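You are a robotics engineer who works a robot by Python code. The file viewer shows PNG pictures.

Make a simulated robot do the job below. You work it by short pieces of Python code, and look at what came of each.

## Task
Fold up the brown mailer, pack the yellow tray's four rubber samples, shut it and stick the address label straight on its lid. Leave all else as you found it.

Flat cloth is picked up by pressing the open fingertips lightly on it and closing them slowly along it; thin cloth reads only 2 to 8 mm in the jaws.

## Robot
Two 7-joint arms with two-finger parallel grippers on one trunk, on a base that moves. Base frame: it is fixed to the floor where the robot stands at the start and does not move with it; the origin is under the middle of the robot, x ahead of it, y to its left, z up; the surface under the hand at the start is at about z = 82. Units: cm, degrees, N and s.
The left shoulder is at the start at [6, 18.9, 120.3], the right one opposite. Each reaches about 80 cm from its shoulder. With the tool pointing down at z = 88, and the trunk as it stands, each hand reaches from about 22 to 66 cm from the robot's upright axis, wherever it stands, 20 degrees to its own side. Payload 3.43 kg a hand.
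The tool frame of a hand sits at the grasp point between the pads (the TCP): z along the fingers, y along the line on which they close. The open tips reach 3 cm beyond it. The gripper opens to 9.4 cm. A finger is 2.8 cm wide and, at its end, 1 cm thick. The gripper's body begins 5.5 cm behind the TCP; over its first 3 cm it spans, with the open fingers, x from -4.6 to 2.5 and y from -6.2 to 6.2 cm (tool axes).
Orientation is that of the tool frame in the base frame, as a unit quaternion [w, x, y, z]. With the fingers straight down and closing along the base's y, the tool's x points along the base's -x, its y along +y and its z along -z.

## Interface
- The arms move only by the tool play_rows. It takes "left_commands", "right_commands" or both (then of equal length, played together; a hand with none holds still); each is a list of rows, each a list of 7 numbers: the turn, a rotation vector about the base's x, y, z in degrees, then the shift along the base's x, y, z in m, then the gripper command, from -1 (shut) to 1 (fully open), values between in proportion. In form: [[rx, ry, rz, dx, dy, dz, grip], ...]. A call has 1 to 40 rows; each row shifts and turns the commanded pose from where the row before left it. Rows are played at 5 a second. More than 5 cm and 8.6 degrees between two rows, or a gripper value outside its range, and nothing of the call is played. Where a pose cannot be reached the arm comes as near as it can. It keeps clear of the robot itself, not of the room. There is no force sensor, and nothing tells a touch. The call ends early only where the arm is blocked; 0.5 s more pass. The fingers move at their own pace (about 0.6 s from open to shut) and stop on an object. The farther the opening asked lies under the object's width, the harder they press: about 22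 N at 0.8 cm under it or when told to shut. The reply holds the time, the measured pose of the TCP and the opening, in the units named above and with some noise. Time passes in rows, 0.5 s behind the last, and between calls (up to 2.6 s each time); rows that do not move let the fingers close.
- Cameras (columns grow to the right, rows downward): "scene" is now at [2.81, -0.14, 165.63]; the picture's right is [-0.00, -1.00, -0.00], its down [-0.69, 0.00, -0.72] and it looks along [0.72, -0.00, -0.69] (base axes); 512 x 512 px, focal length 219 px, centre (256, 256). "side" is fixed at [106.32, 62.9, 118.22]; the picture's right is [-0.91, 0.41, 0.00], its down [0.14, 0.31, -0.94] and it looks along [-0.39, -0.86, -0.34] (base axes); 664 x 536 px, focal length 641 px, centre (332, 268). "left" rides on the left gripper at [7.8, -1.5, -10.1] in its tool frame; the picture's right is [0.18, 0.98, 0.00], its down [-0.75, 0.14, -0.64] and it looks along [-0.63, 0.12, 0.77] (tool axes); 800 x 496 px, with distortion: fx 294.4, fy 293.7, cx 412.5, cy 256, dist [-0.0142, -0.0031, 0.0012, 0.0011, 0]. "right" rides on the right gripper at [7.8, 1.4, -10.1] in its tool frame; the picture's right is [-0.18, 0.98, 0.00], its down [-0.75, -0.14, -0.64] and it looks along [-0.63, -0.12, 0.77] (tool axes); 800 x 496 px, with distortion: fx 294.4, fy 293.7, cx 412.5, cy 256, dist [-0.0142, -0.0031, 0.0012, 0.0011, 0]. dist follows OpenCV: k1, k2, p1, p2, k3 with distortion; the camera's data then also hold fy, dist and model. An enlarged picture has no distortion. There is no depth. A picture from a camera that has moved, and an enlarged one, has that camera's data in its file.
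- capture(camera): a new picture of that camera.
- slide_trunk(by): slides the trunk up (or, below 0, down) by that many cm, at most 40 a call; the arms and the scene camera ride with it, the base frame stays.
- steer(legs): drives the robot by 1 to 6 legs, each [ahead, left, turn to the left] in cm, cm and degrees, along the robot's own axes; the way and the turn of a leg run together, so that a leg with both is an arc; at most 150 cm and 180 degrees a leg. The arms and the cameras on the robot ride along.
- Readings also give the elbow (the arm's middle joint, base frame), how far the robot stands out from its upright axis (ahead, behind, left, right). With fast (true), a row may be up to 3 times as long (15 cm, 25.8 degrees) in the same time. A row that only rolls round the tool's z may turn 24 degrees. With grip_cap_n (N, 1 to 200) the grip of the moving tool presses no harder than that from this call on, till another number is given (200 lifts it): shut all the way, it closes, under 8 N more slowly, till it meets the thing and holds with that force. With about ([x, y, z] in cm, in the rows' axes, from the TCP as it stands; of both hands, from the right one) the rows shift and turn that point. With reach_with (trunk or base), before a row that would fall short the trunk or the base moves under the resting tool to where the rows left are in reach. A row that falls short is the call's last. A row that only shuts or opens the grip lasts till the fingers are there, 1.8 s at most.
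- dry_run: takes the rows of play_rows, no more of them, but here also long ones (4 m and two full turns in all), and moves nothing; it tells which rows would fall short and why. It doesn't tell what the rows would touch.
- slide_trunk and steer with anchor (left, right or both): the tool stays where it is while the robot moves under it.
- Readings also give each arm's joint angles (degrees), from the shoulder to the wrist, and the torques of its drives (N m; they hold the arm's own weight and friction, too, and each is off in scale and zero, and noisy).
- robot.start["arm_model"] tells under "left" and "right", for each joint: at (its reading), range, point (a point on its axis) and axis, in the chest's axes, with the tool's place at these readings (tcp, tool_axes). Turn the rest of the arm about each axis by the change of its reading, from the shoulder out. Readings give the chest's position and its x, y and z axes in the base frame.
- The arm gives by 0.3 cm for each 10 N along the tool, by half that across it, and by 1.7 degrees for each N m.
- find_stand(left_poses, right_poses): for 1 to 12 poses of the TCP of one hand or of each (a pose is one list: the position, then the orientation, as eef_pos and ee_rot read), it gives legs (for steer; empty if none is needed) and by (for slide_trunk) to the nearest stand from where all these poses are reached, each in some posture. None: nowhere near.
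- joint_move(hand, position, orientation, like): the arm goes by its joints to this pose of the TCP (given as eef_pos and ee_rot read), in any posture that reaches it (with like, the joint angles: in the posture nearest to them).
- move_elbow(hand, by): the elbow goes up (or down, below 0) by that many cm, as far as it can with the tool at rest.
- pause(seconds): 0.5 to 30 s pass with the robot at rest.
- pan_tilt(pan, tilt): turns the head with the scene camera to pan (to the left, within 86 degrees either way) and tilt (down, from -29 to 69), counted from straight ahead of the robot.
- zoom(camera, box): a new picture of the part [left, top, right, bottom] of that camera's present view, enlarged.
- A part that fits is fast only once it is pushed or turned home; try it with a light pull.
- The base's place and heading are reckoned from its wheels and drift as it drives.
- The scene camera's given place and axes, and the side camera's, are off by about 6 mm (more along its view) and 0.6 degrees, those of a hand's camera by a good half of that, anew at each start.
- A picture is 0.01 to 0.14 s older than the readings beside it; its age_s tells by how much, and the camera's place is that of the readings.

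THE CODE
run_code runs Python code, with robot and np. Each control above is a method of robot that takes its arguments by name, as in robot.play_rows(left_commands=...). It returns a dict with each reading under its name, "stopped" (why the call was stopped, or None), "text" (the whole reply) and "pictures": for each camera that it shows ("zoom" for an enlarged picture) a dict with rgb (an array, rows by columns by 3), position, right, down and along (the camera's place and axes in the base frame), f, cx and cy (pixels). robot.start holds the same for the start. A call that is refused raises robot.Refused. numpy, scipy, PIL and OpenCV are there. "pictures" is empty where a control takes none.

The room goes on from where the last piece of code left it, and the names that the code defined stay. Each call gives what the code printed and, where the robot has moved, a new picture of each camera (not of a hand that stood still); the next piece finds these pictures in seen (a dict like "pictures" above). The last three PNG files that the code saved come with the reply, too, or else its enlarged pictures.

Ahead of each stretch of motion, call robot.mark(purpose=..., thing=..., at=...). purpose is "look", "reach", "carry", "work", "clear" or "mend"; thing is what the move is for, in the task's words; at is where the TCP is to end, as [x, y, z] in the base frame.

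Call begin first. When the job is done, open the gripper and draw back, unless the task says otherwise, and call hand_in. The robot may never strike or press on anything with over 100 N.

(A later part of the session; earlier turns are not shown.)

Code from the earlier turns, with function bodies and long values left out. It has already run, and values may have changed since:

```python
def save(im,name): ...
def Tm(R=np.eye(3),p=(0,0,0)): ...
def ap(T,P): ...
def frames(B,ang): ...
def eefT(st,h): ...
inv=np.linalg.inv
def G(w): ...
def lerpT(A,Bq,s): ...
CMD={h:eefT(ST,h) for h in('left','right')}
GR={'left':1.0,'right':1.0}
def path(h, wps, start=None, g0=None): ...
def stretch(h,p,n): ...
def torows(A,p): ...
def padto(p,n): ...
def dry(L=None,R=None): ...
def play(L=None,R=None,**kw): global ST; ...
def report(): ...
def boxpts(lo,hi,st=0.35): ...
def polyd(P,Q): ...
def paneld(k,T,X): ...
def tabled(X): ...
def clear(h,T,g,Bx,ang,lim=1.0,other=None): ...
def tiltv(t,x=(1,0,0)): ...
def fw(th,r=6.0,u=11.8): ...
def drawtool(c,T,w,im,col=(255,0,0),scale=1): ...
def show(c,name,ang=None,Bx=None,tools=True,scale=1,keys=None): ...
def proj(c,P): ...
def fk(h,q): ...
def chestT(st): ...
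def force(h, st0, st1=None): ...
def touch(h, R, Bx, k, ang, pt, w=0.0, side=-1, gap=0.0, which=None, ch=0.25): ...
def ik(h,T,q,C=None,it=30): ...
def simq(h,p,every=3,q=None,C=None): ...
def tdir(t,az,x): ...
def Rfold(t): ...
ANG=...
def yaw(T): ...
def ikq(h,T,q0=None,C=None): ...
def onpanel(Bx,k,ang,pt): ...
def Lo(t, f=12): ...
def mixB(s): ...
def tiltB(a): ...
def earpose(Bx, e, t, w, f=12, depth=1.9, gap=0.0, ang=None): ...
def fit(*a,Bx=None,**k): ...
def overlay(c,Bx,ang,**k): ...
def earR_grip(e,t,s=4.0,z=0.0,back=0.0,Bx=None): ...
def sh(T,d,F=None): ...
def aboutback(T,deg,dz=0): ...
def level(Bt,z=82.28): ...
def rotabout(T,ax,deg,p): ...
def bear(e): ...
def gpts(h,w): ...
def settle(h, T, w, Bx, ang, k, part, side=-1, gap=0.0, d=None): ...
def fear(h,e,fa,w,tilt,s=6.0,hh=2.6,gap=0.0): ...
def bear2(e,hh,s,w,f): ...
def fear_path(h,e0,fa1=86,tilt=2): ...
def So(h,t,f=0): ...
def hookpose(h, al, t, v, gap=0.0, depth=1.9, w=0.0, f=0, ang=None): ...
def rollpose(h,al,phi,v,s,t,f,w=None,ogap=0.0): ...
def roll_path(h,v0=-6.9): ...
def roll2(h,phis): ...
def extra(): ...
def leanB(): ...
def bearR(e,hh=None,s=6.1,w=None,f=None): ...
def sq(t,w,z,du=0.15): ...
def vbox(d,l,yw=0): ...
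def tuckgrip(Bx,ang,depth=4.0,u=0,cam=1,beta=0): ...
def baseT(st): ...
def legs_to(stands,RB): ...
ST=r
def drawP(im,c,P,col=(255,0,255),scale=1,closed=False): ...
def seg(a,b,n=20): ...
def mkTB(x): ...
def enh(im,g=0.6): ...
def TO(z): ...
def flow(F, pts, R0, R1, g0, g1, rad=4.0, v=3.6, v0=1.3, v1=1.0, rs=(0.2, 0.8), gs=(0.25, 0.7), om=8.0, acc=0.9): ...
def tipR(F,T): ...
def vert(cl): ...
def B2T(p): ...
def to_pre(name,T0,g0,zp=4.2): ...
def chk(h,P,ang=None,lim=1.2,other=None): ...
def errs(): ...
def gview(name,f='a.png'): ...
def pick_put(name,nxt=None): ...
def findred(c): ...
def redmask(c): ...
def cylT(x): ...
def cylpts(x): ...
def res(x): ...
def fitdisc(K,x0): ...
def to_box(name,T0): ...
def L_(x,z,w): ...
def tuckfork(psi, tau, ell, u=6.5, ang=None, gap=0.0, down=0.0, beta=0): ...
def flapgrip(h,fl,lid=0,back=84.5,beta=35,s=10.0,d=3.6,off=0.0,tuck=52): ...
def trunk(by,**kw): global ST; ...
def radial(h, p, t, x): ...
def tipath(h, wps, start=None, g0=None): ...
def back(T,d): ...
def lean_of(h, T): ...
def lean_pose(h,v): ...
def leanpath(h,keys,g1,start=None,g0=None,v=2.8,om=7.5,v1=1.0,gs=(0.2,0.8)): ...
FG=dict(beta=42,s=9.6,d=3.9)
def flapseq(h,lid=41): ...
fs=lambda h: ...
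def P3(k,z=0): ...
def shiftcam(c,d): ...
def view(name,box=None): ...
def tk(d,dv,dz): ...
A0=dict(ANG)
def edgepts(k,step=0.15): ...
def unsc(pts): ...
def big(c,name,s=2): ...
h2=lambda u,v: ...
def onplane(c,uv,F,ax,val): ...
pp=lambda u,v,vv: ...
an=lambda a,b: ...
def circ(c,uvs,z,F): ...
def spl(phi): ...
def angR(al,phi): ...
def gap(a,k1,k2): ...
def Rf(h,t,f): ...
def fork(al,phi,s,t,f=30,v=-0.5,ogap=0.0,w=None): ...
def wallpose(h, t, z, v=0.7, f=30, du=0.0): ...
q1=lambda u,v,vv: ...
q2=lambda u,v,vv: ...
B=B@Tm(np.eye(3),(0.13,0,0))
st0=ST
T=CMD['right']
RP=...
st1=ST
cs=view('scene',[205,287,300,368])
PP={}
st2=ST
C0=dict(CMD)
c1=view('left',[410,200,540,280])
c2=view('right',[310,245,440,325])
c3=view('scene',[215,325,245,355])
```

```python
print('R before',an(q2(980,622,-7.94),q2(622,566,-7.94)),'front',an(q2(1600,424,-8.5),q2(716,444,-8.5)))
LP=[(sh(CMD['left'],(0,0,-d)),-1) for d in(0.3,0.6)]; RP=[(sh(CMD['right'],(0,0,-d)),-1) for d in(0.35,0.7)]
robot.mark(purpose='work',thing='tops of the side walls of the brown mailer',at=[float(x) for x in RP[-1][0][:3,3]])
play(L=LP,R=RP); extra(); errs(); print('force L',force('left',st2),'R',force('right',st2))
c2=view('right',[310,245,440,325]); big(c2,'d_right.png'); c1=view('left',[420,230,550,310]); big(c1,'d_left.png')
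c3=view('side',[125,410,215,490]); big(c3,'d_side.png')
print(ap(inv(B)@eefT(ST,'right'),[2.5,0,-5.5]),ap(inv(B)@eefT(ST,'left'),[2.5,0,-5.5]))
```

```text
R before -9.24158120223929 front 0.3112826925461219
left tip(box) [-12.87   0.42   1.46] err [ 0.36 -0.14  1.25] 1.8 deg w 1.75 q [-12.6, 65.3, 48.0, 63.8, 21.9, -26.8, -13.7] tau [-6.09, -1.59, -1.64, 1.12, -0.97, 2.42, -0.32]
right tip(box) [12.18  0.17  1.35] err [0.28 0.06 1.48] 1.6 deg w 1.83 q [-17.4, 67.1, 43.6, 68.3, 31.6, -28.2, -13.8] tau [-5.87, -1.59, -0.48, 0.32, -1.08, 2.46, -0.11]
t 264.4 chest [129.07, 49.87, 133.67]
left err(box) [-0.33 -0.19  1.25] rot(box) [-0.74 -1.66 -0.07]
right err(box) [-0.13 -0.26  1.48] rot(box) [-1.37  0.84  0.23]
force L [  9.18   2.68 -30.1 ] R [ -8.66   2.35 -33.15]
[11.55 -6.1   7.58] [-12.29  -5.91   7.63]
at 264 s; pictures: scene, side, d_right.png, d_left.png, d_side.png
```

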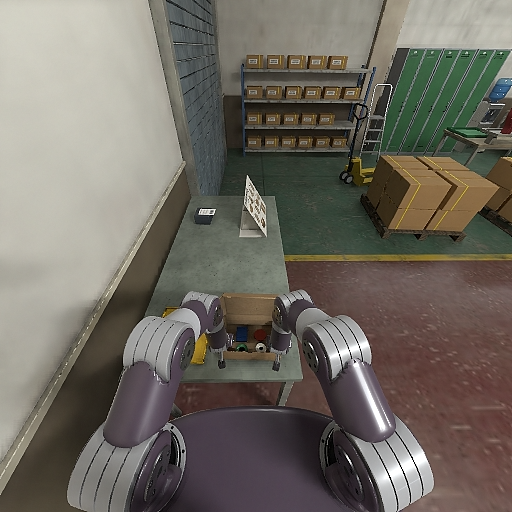

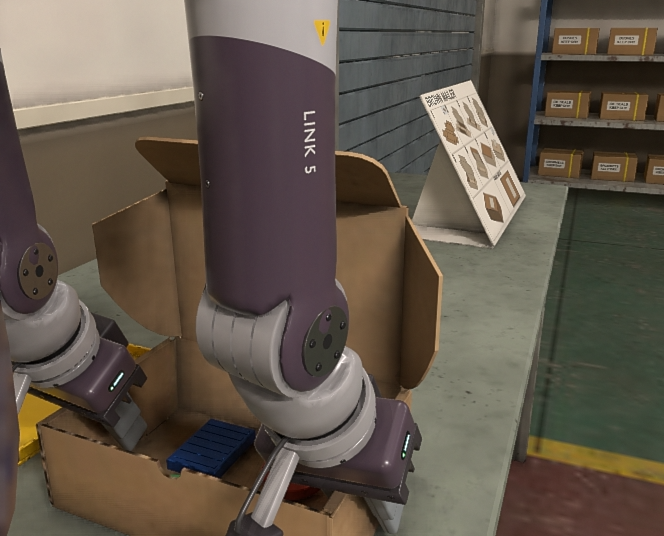

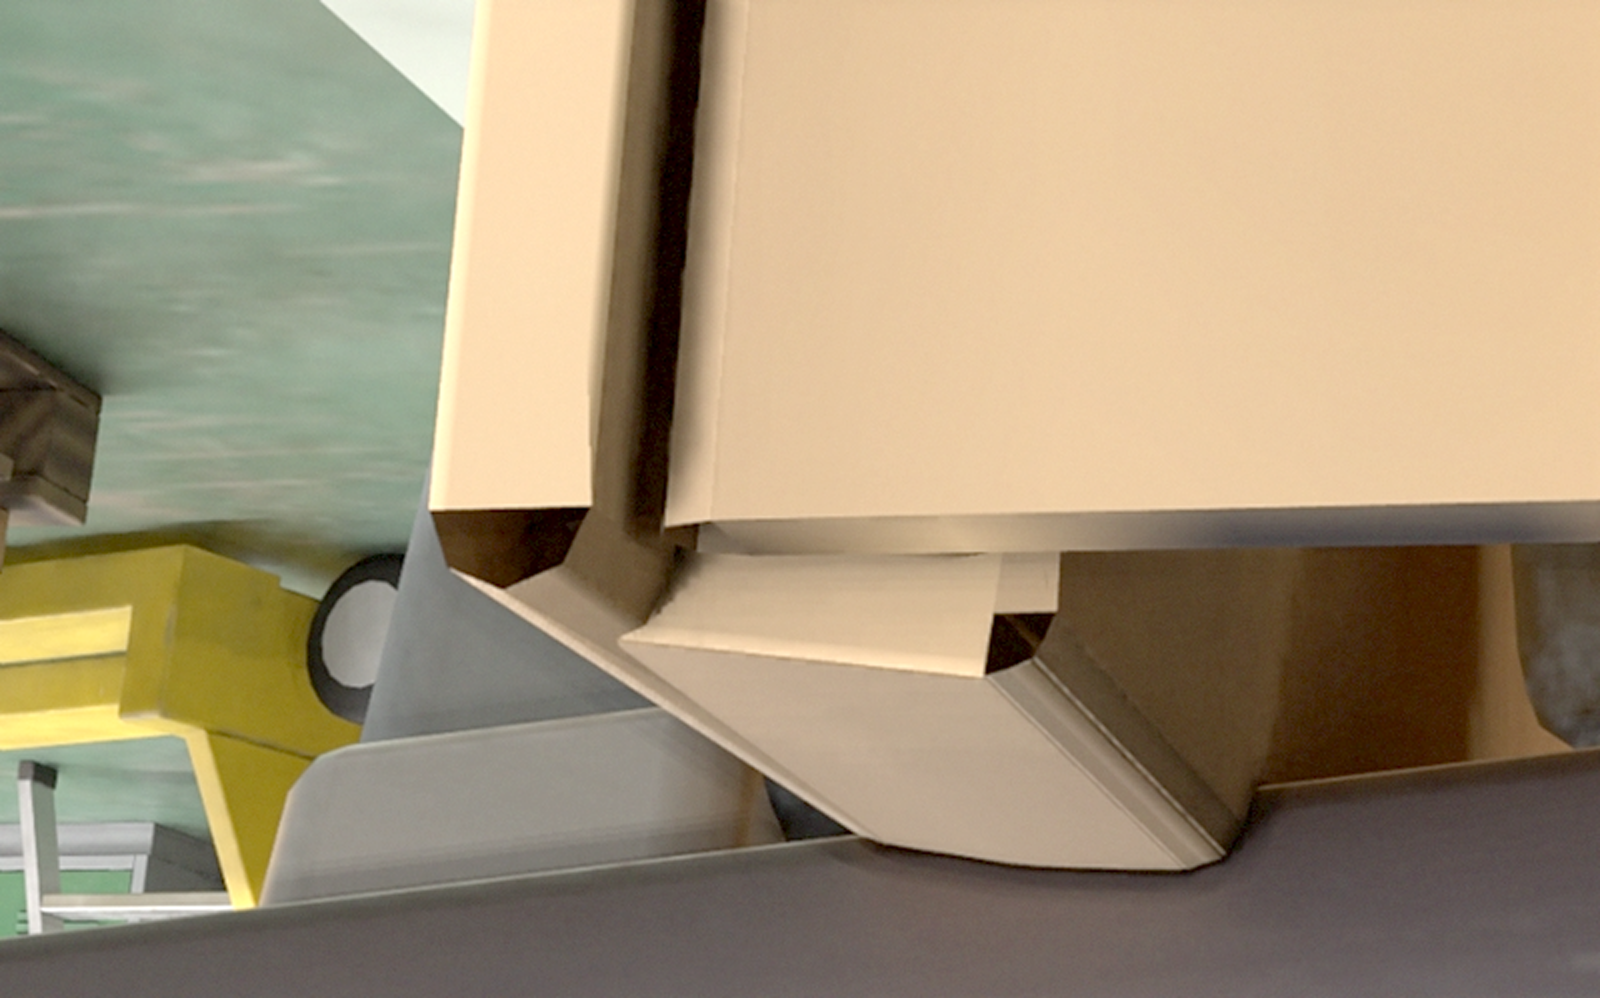

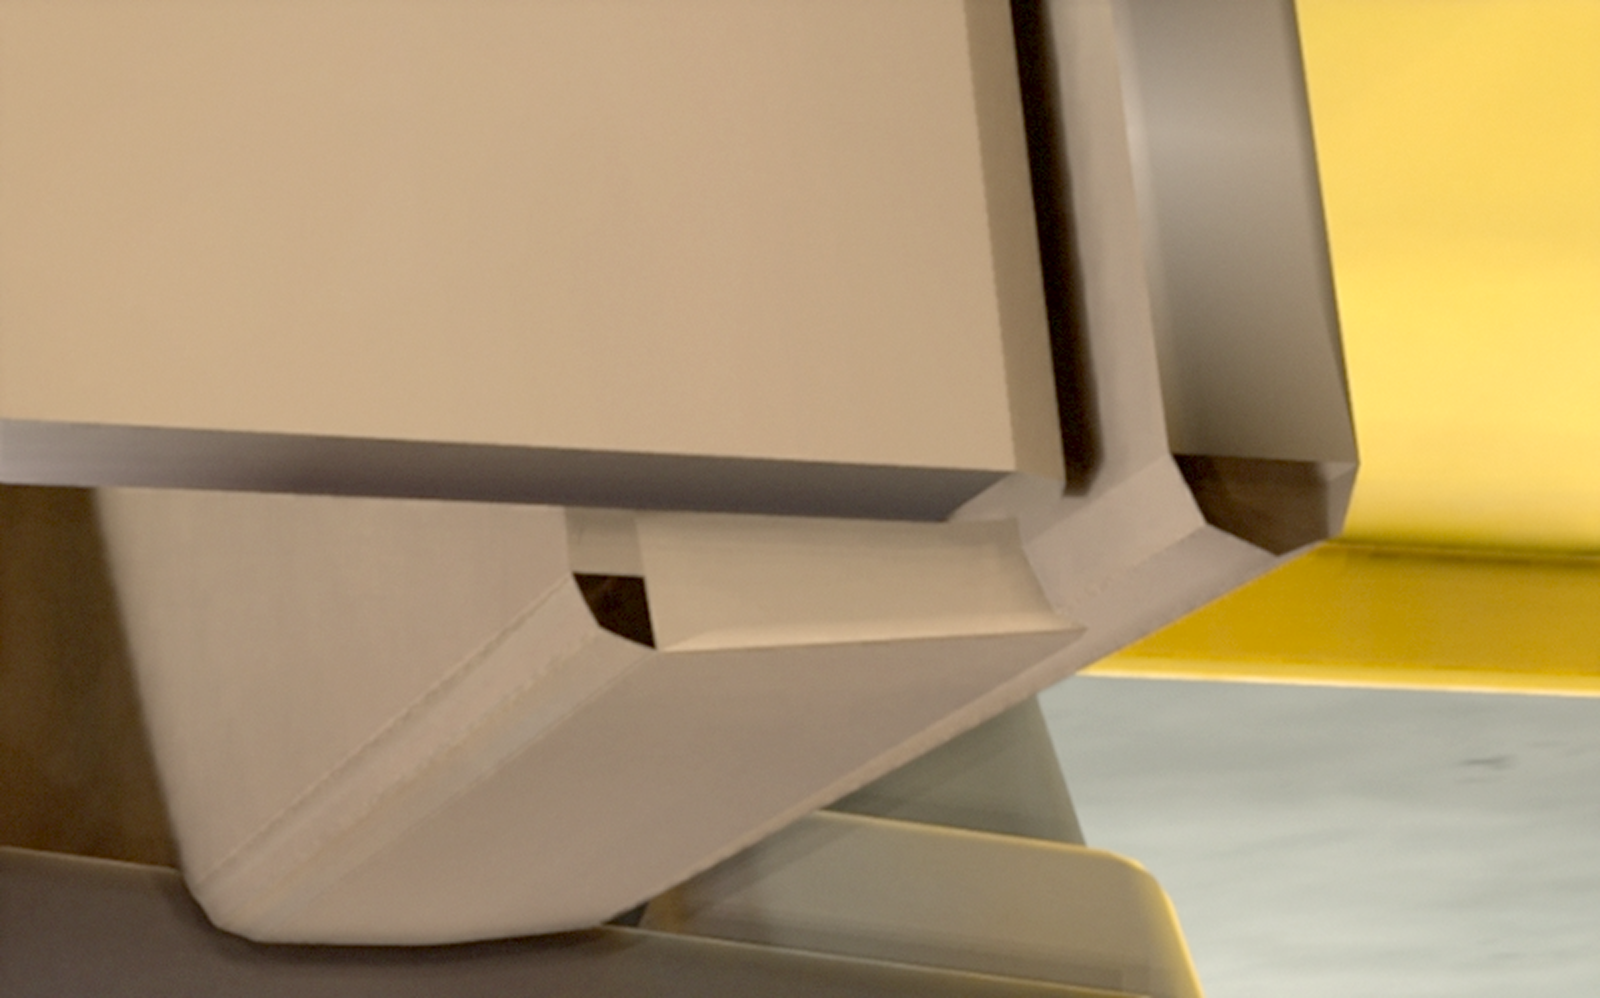

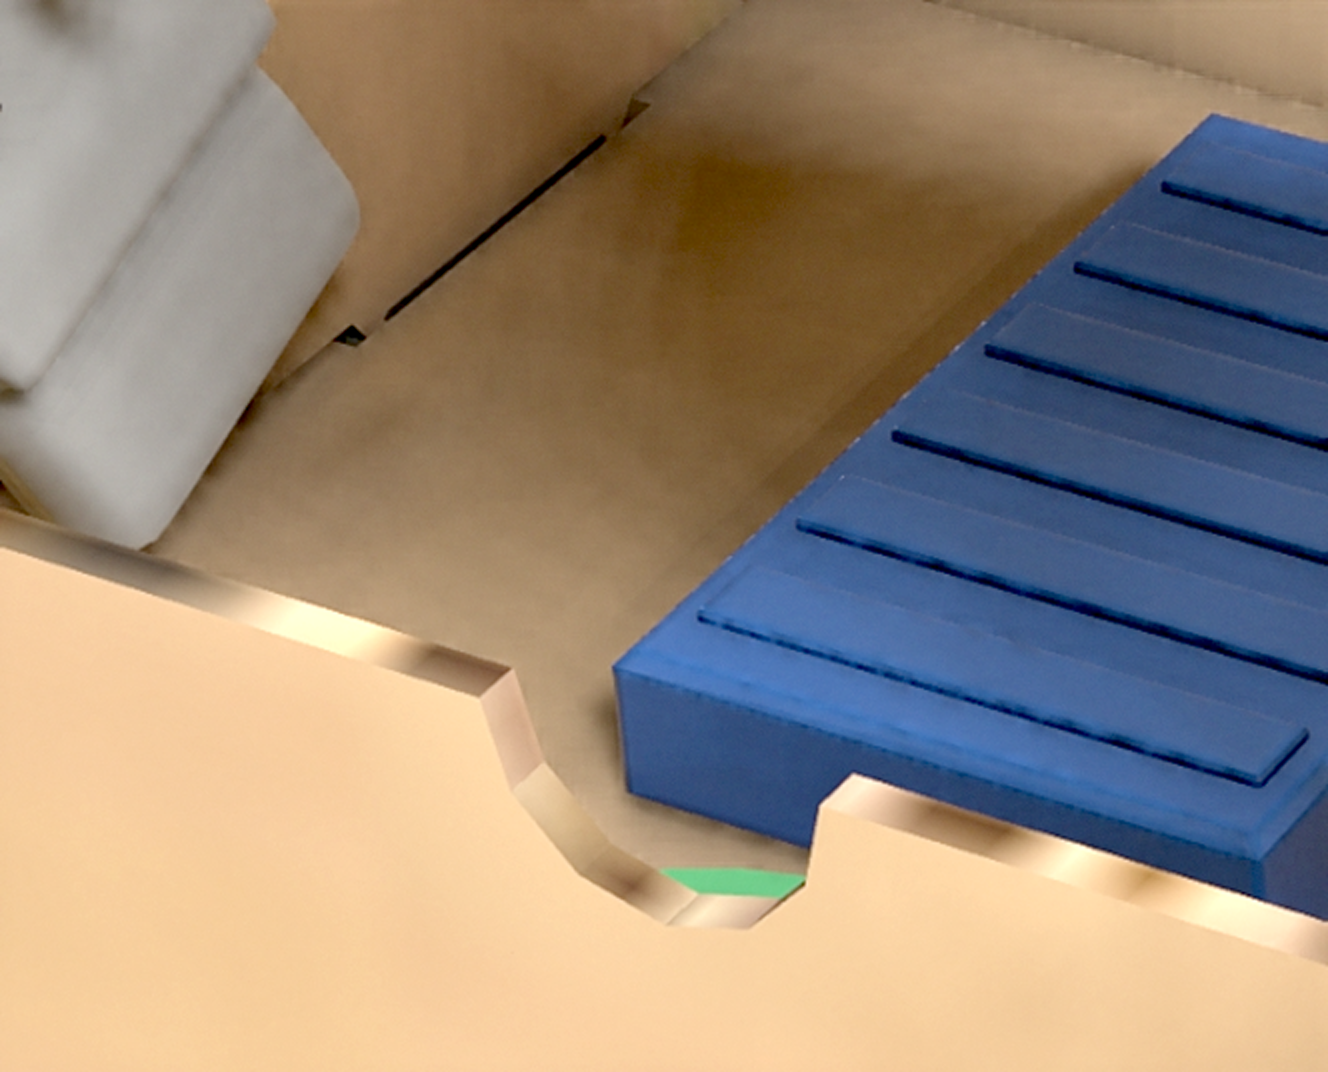

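```python
print('R',an(q2(985,676,-7.94),q2(620,640,-7.94)),'L',an(q1(1085,628,-7.94),q1(656,650,-7.94)))
PP={}
for h in('left','right'):
    T1=sh(C0[h],(0,0,0.6)); PP[h]=[(lerpT(CMD[h],T1,s),g) for s,g in[(0.25,-1),(0.5,-1),(0.75,G(2.6)),(1,G(3.8))]]
robot.mark(purpose='clear',thing='side walls of the brown mailer',at=[float(x) for x in PP['right'][-1][0][:3,3]])
play(L=PP['left'],R=PP['right']); extra(); errs()
c2=view('right',[310,170,440,250]); big(c2,'d_right.png'); c1=view('left',[420,165,550,245]); big(c1,'d_left.png')
c3=view('side',[125,410,215,490]); big(c3,'d_side.png')
```

```text
R -6.238434549157845 L 5.255632810304699
left tip(box) [-12.32   0.52   2.92] err [ 0.13  0.05 -0.05] 0.3 deg w 3.77 q [-10.3, 59.4, 52.5, 66.2, 8.8, -28.2, -0.9] tau [0.92, -11.97, -7.56, -1.71, 0.36, -0.53, -0.02]
right tip(box) [11.99  0.35  2.96] err [0.11 0.06 0.22] 0.3 deg w 3.82 q [-15.0, 60.7, 49.2, 70.3, 17.8, -30.2, -0.5] tau [0.1, -12.86, -6.1, -2.11, -0.06, -0.75, 0.12]
t 266.4 chest [128.54, 49.27, 133.64]
left err(box) [-0.04 -0.13 -0.05] rot(box) [ 0.08 -0.21  0.21]
right err(box) [-0.02 -0.13  0.22] rot(box) [-0.1  -0.26  0.06]
at 266 s; pictures: scene, right, left, side, d_right.png, d_left.png, d_side.png
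```

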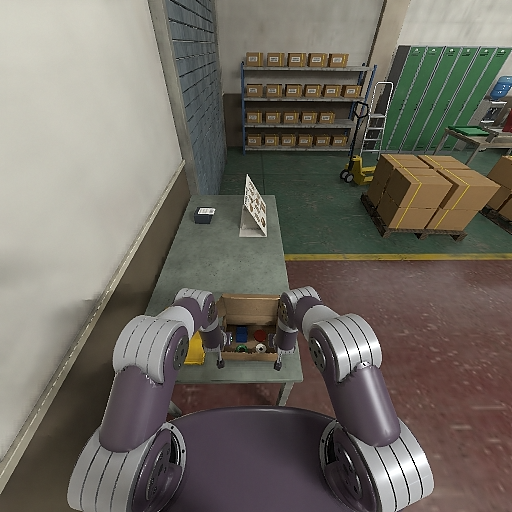

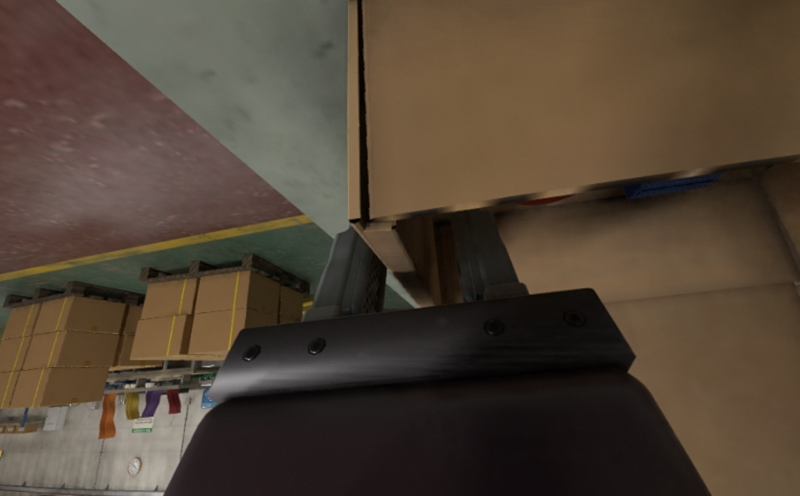

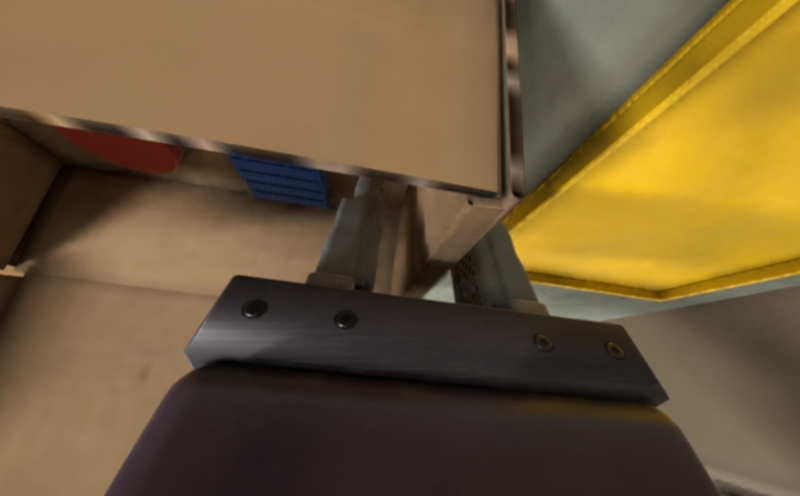

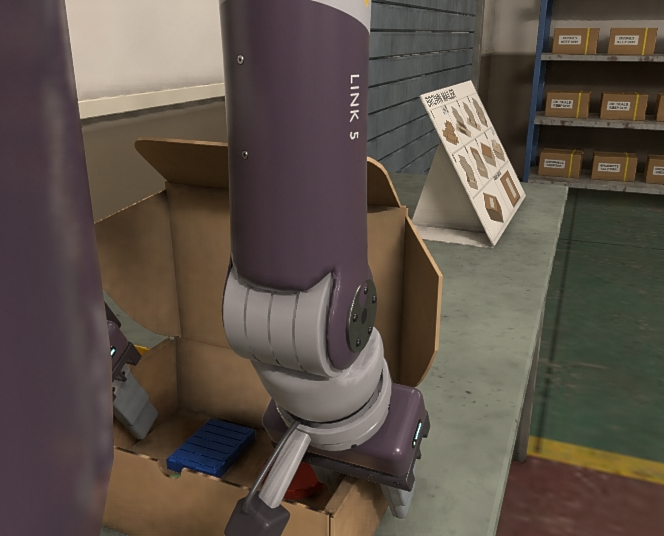

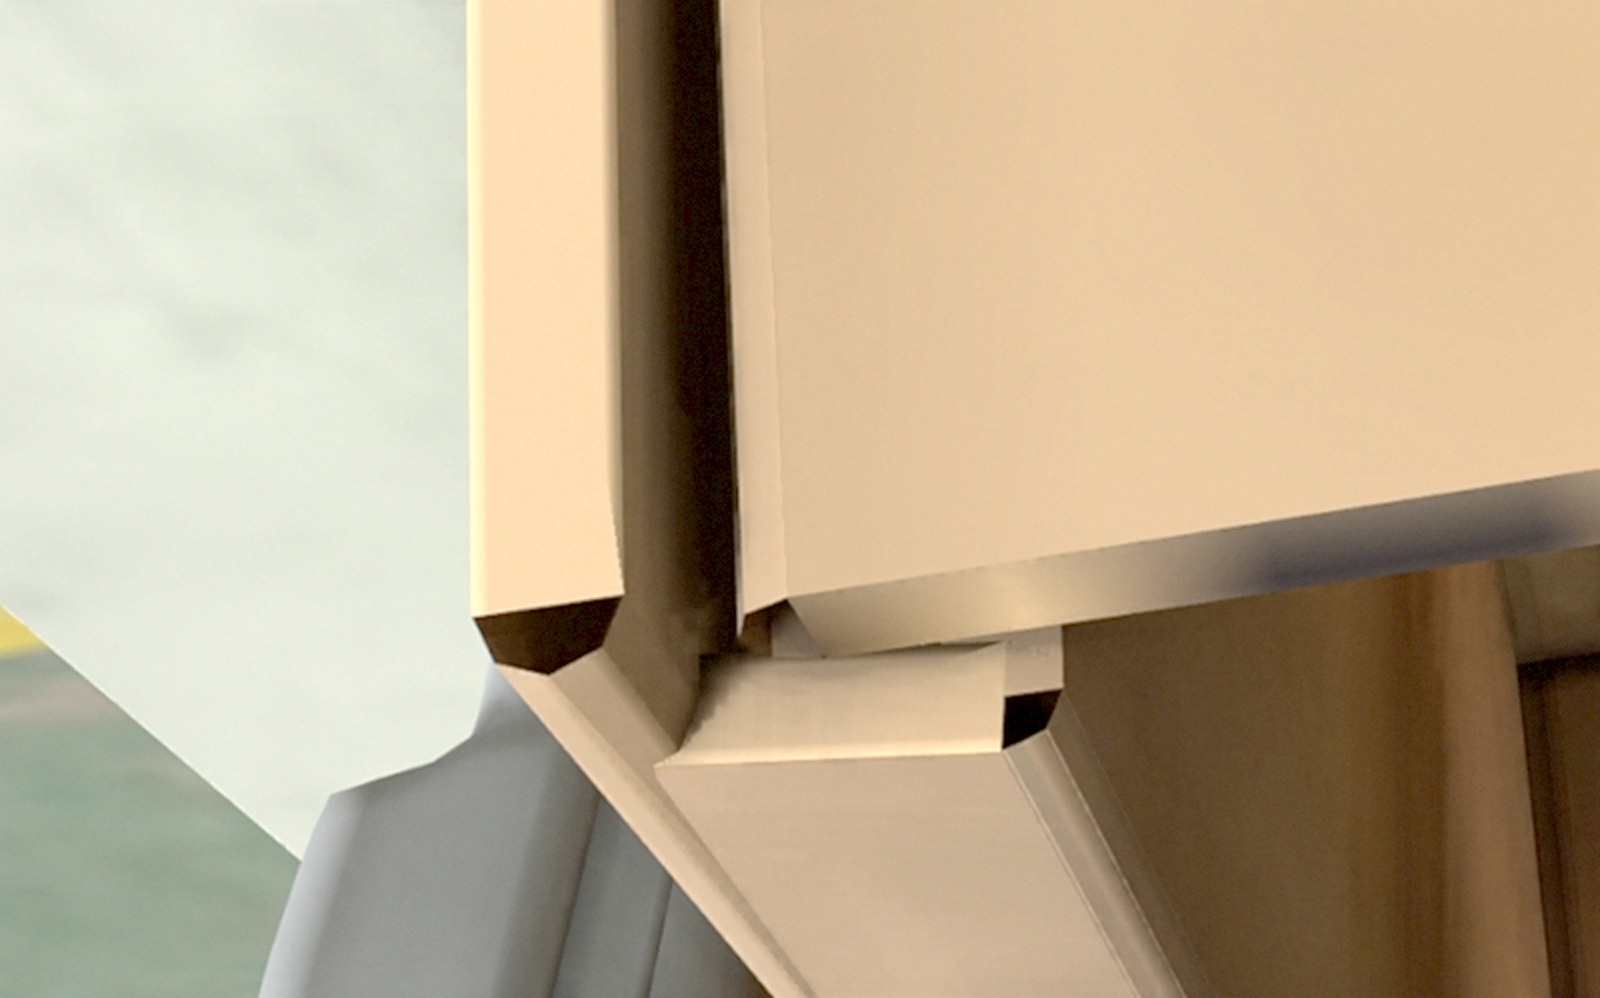

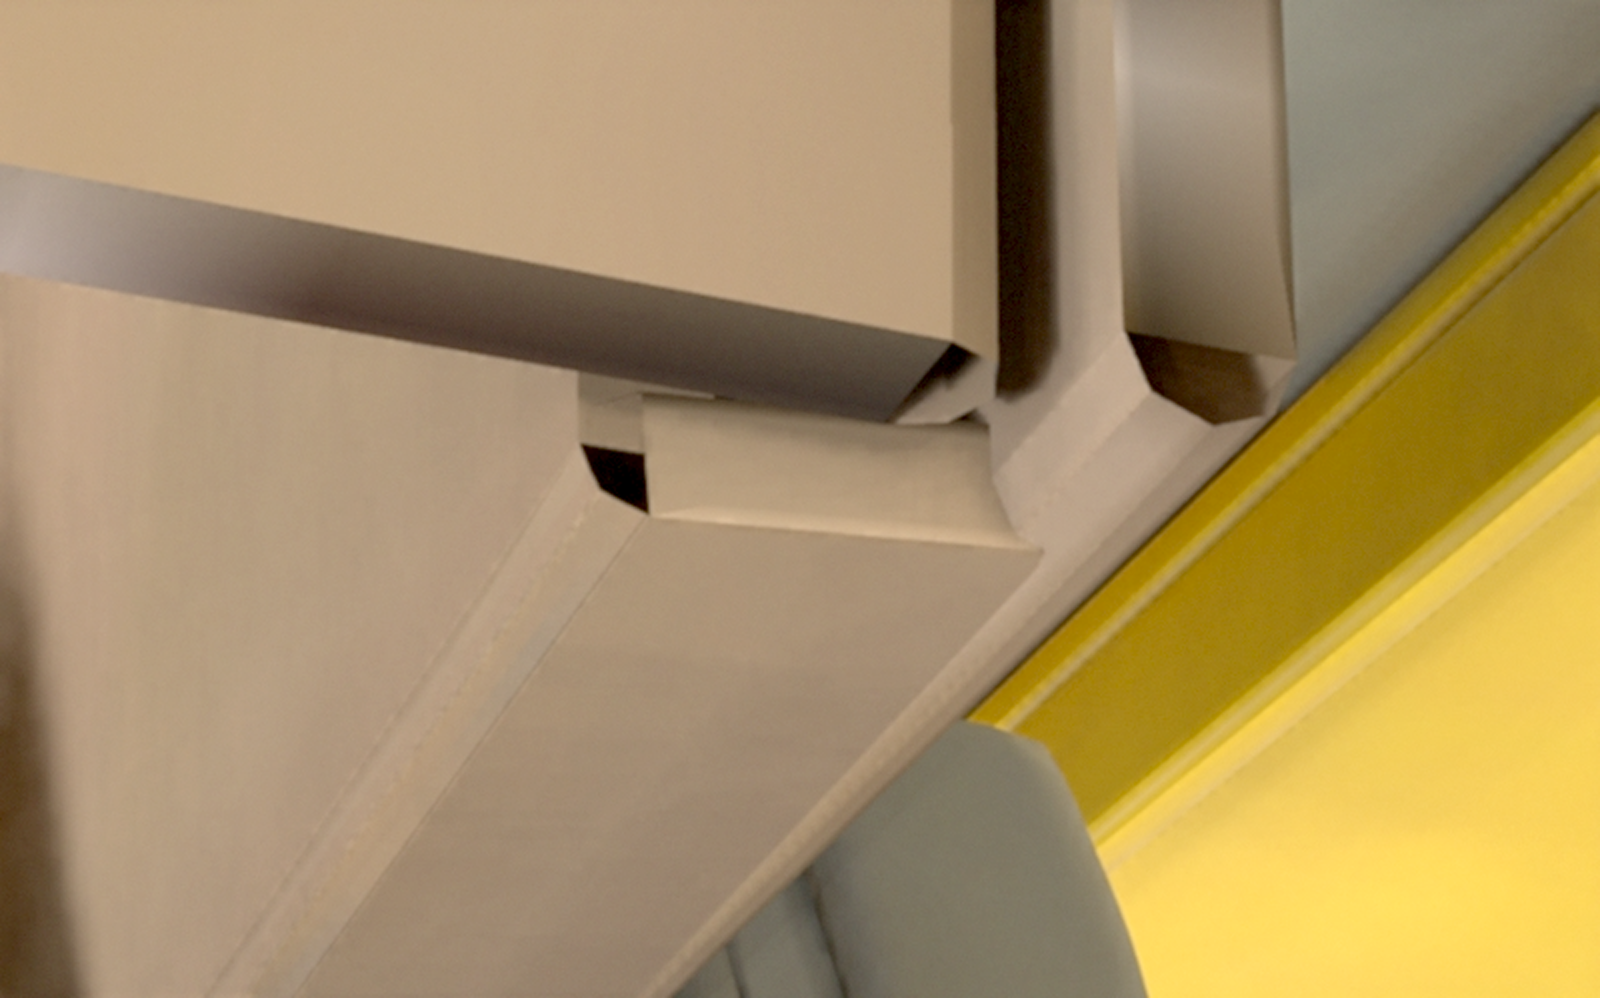

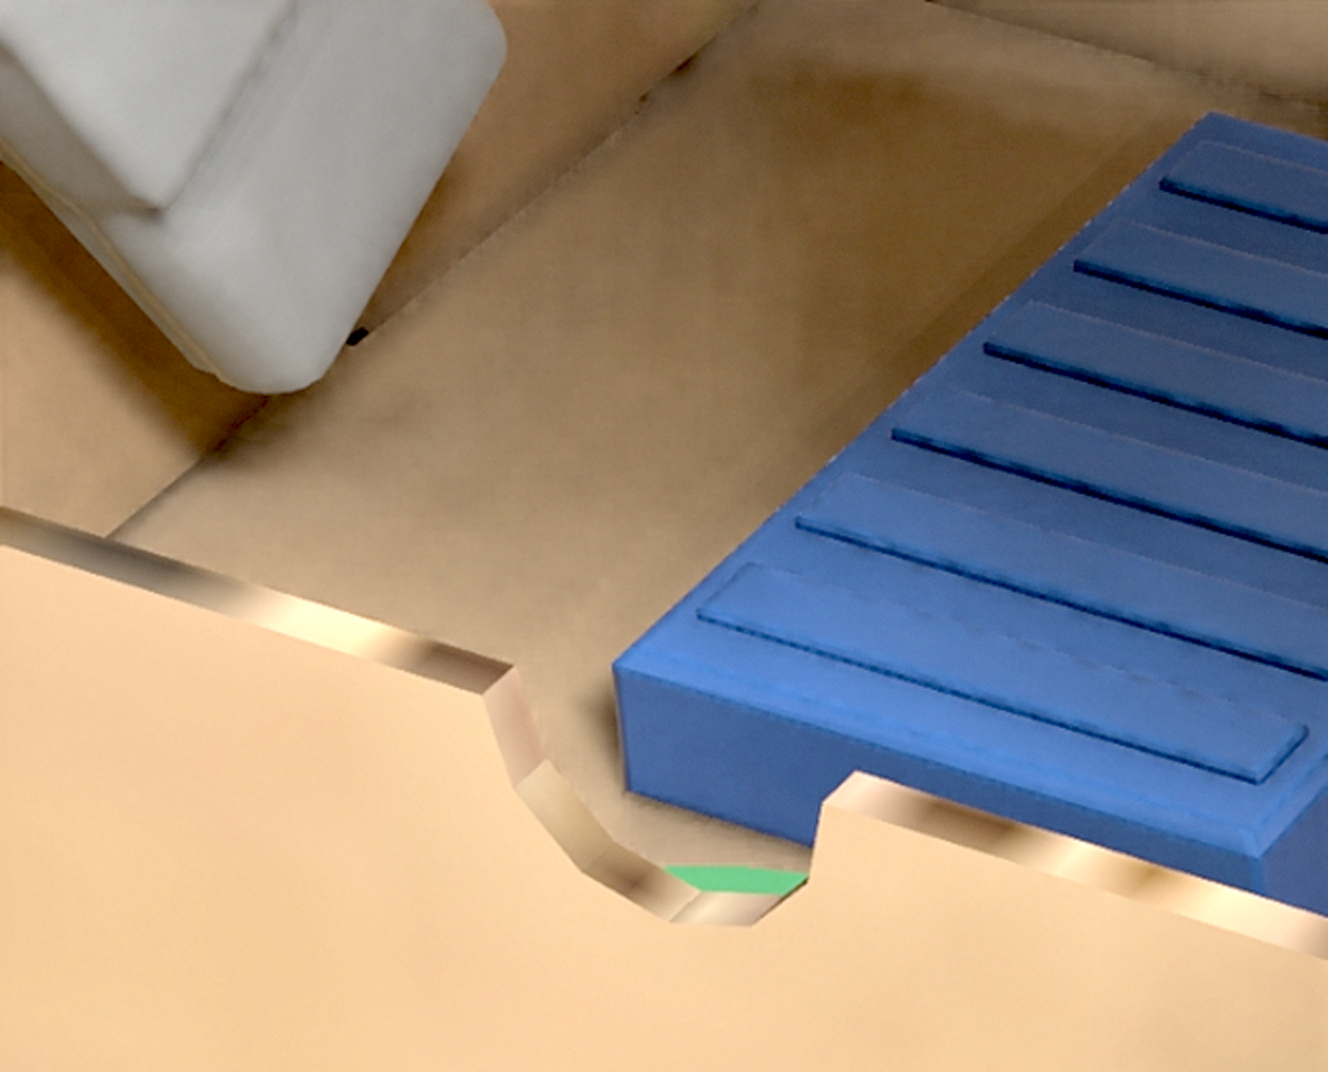

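```python
print('R',an(q2(1001,750,-7.94),q2(657,766,-7.94)),q2(548,606,-8.32),'L',an(q1(1042,550,-7.94),q1(648,515,-7.94)),q1(1210,345,-8.32))
cs2=view('scene',[205,287,300,368]); csd=view('side',[60,110,500,536]); cl=view('left'); cr=view('right')
B=B@Tm(np.eye(3),(-0.27,0,0)); ANG.update(sideR=89.3,spR=84,inR=96,spL=84.5,inL=95.5,efR=90,ebR=90,lid=7)
save(show(cs2,None,scale=2),'b_scene.png'); save(show(csd,None,scale=2),'b_side.png'); save(show(cl,None,scale=1.5),'b_left.png')
```

```text
R -6.088774540502643 [12.4  -8.32  7.54] L 5.353951047089036 [-12.78  -8.32   7.55]
at 266 s; pictures: b_scene.png, b_side.png, b_left.png
```

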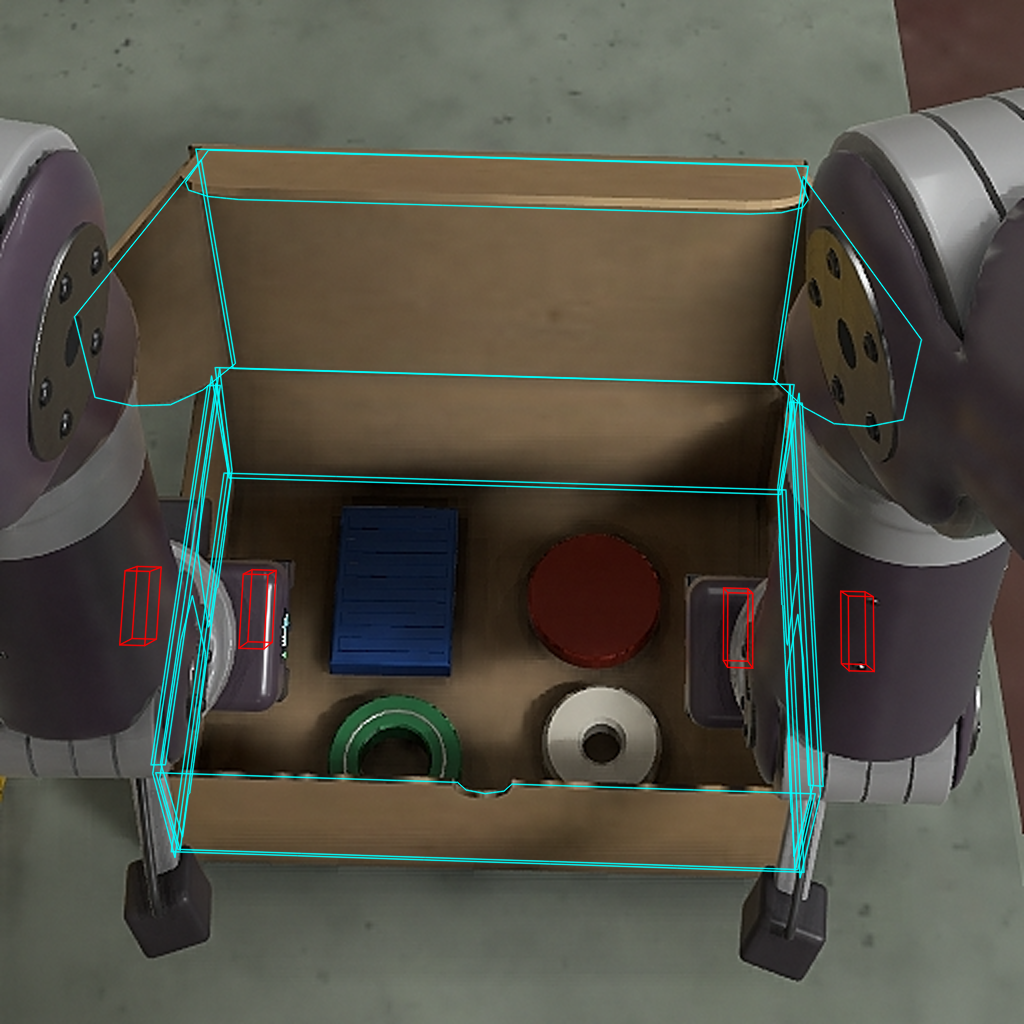

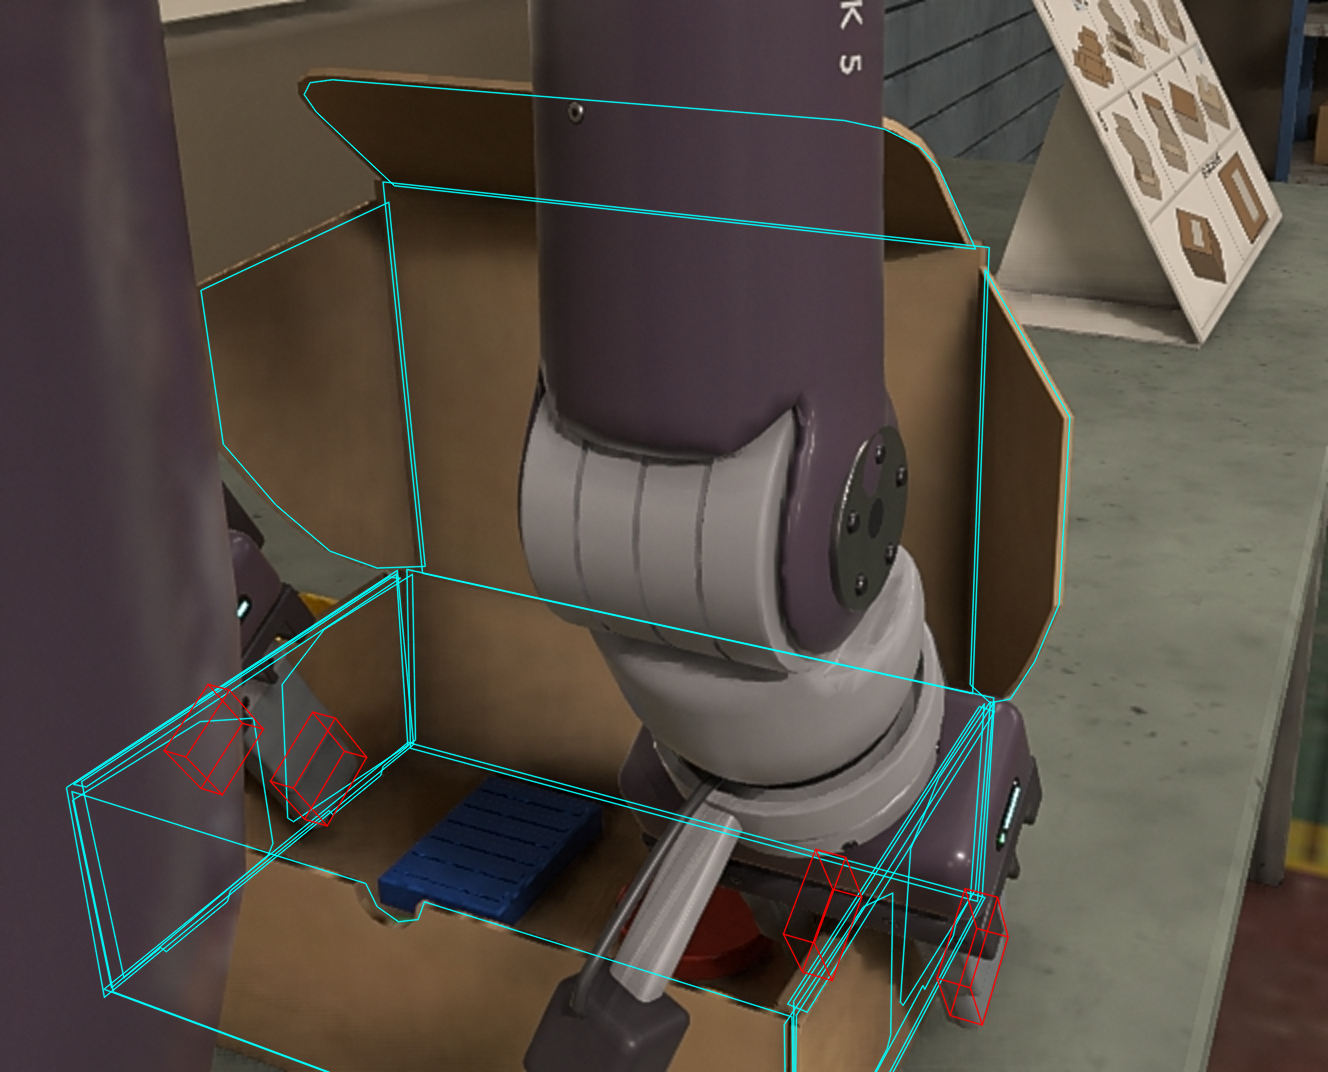

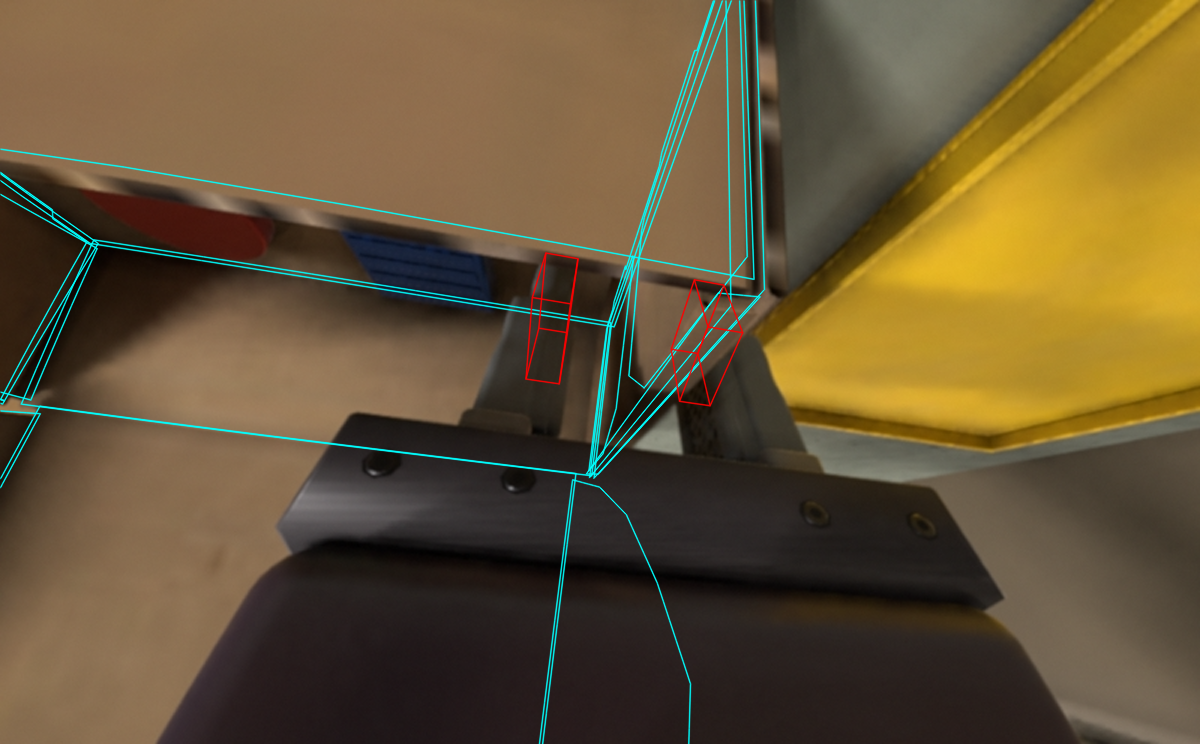

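```python
B=B@Tm(np.eye(3),(0.03,0,-0.25)); ZV=np.array([0,0,-0.03]); ANG.update(back=84.3,lid=6.5,tuck=47)
A0.update({k:ANG[k] for k in ANG if k not in('lid','dustL','dustR','tuck','back')}); print(FG)
PP={};GP={}
for h,sg,fl in(('left',-1,52.5),('right',1,52)):
    T,a=flapgrip(h,fl,6.5,84.3,tuck=47,**FG); GP[h]=T; p1,R1=tipR(B,T); p0,R0=tipR(B,CMD[h])
    dd=(inv(B)@frames(B,a)['dustL' if sg<0 else 'dustR'])[:3,0]*sg
    via=[p0,p0-R0[:,2]*9,p1+dd*7-[0,0,0.5],p1]
    PP[h]=flow(B,via,R0,R1,GR[h],G(3.4),rad=3.5,v=2.8,rs=(0.27,0.76),om=8.2); print(h,len(PP[h]),p1); chk(h,PP[h],lim=0.8); simq(h,PP[h])
n=max(len(p) for p in PP.values()); print(robot.dry_run(left_commands=torows(CMD['left'],padto(PP['left'],n)),right_commands=torows(CMD['right'],padto(PP['right'],n)))['text'])
for fl,lid in[(70,8),(85,10),(95,13),(95,25),(95,37),(94,48)]:
    for h in('left','right'):
        T,a=flapgrip(h,fl,lid,85,tuck=47,**FG); print(fl,lid,h,ap(inv(B)@T,[0,0,3]),[r for r in clear(h,T,G(0.7),B,a,1.6) if 'dust' not in r])
```

```text
{'beta': 42, 's': 9.6, 'd': 3.9}
left 11 [-13.89   5.71  17.25]
0 [-11.  56.  54.  69.   9. -29.  -1.] 
3 [ -6.  38.  61.  84.  -6. -36.   0.] 
6 [ 13.  38.  53.  86. -50. -39.   3.] 
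9 [ 10.  43.  45.  81. -60. -36.  13.] 
10 [  9.  44.  44.  80. -60. -35.  15.] 
right 11 [13.92  5.73 17.25]
0 [-15.  57.  51.  73.  17. -31.   1.] 
3 [-11.  40.  58.  88.   2. -40.   2.] 
6 [ 10.  36.  55.  90. -39. -42.  -1.] 
9 [  8.  41.  47.  85. -49. -38.   7.] 
10 [  7.  42.  46.  84. -49. -37.   9.] 
every row is in reach
70 8 left [-12.85   4.68  17.1 ] []
70 8 right [12.85  4.68 17.1 ] []
85 10 left [-11.86   4.13  16.93] []
85 10 right [11.86  4.13 16.93] []
95 13 left [-11.18   3.66  16.67] []
95 13 right [11.18  3.66 16.67] []
95 25 left [-11.18   1.91  15.39] []
95 25 right [11.18  1.91 15.39] []
95 37 left [-11.18   0.46  13.78] []
95 37 right [11.18  0.46 13.78] []
94 48 left [-11.24  -0.55  12.07] []
94 48 right [11.24 -0.55 12.07] []
at 266 s; pictures: scene, side
```

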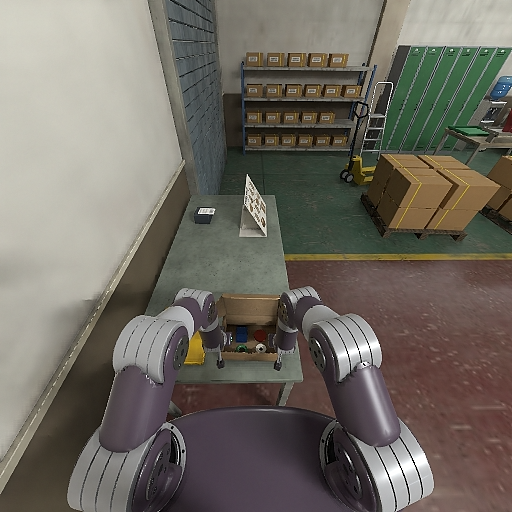

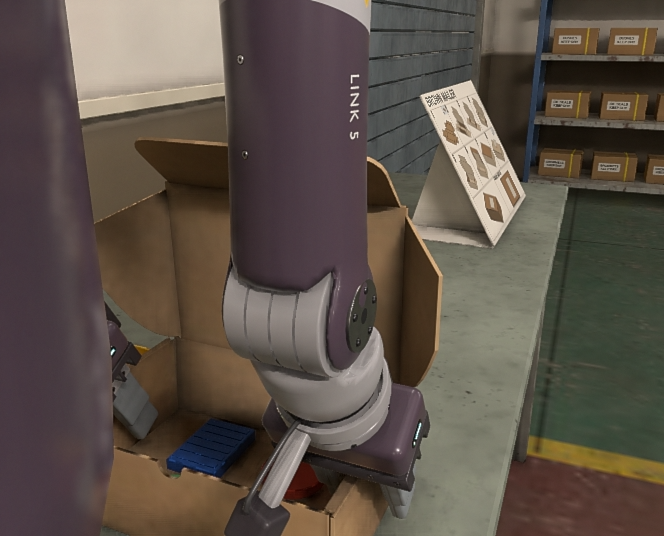

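```python
robot.mark(purpose='reach',thing='dust flaps of the brown mailer',at=[float(x) for x in GP['right'][:3,3]])
play(L=PP['left'],R=PP['right']); extra(); errs()
cl=view('left'); cr=view('right'); csd=view('side',[60,110,500,536])
save(show(cl,None,scale=1.5),'b_left.png'); save(show(cr,None,scale=1.5),'b_right.png'); save(show(csd,None,scale=2),'b_side.png')
```

```text
left tip(box) [-14.12   5.77  17.36] err [ 0.11 -0.22  0.1 ] 0.4 deg w 3.35 q [9.2, 43.7, 43.5, 80.7, -60.7, -35.8, 15.2] tau [0.41, -12.25, -9.49, -2.49, 0.46, -0.65, -0.01]
right tip(box) [13.82  5.77 17.42] err [ 0.05 -0.1   0.17] 0.4 deg w 3.42 q [6.0, 40.9, 45.8, 84.8, -47.8, -36.6, 7.9] tau [-0.05, -12.75, -7.79, -2.91, 0.03, -0.9, 0.1]
t 269.3 chest [128.56, 49.28, 133.64]
left err(box) [-0.24  0.05  0.1 ] rot(box) [ 0.08 -0.37  0.16]
right err(box) [-0.11  0.03  0.17] rot(box) [ 0.22 -0.37  0.01]
at 269 s; pictures: scene, right, left, side, b_left.png, b_right.png, b_side.png
```

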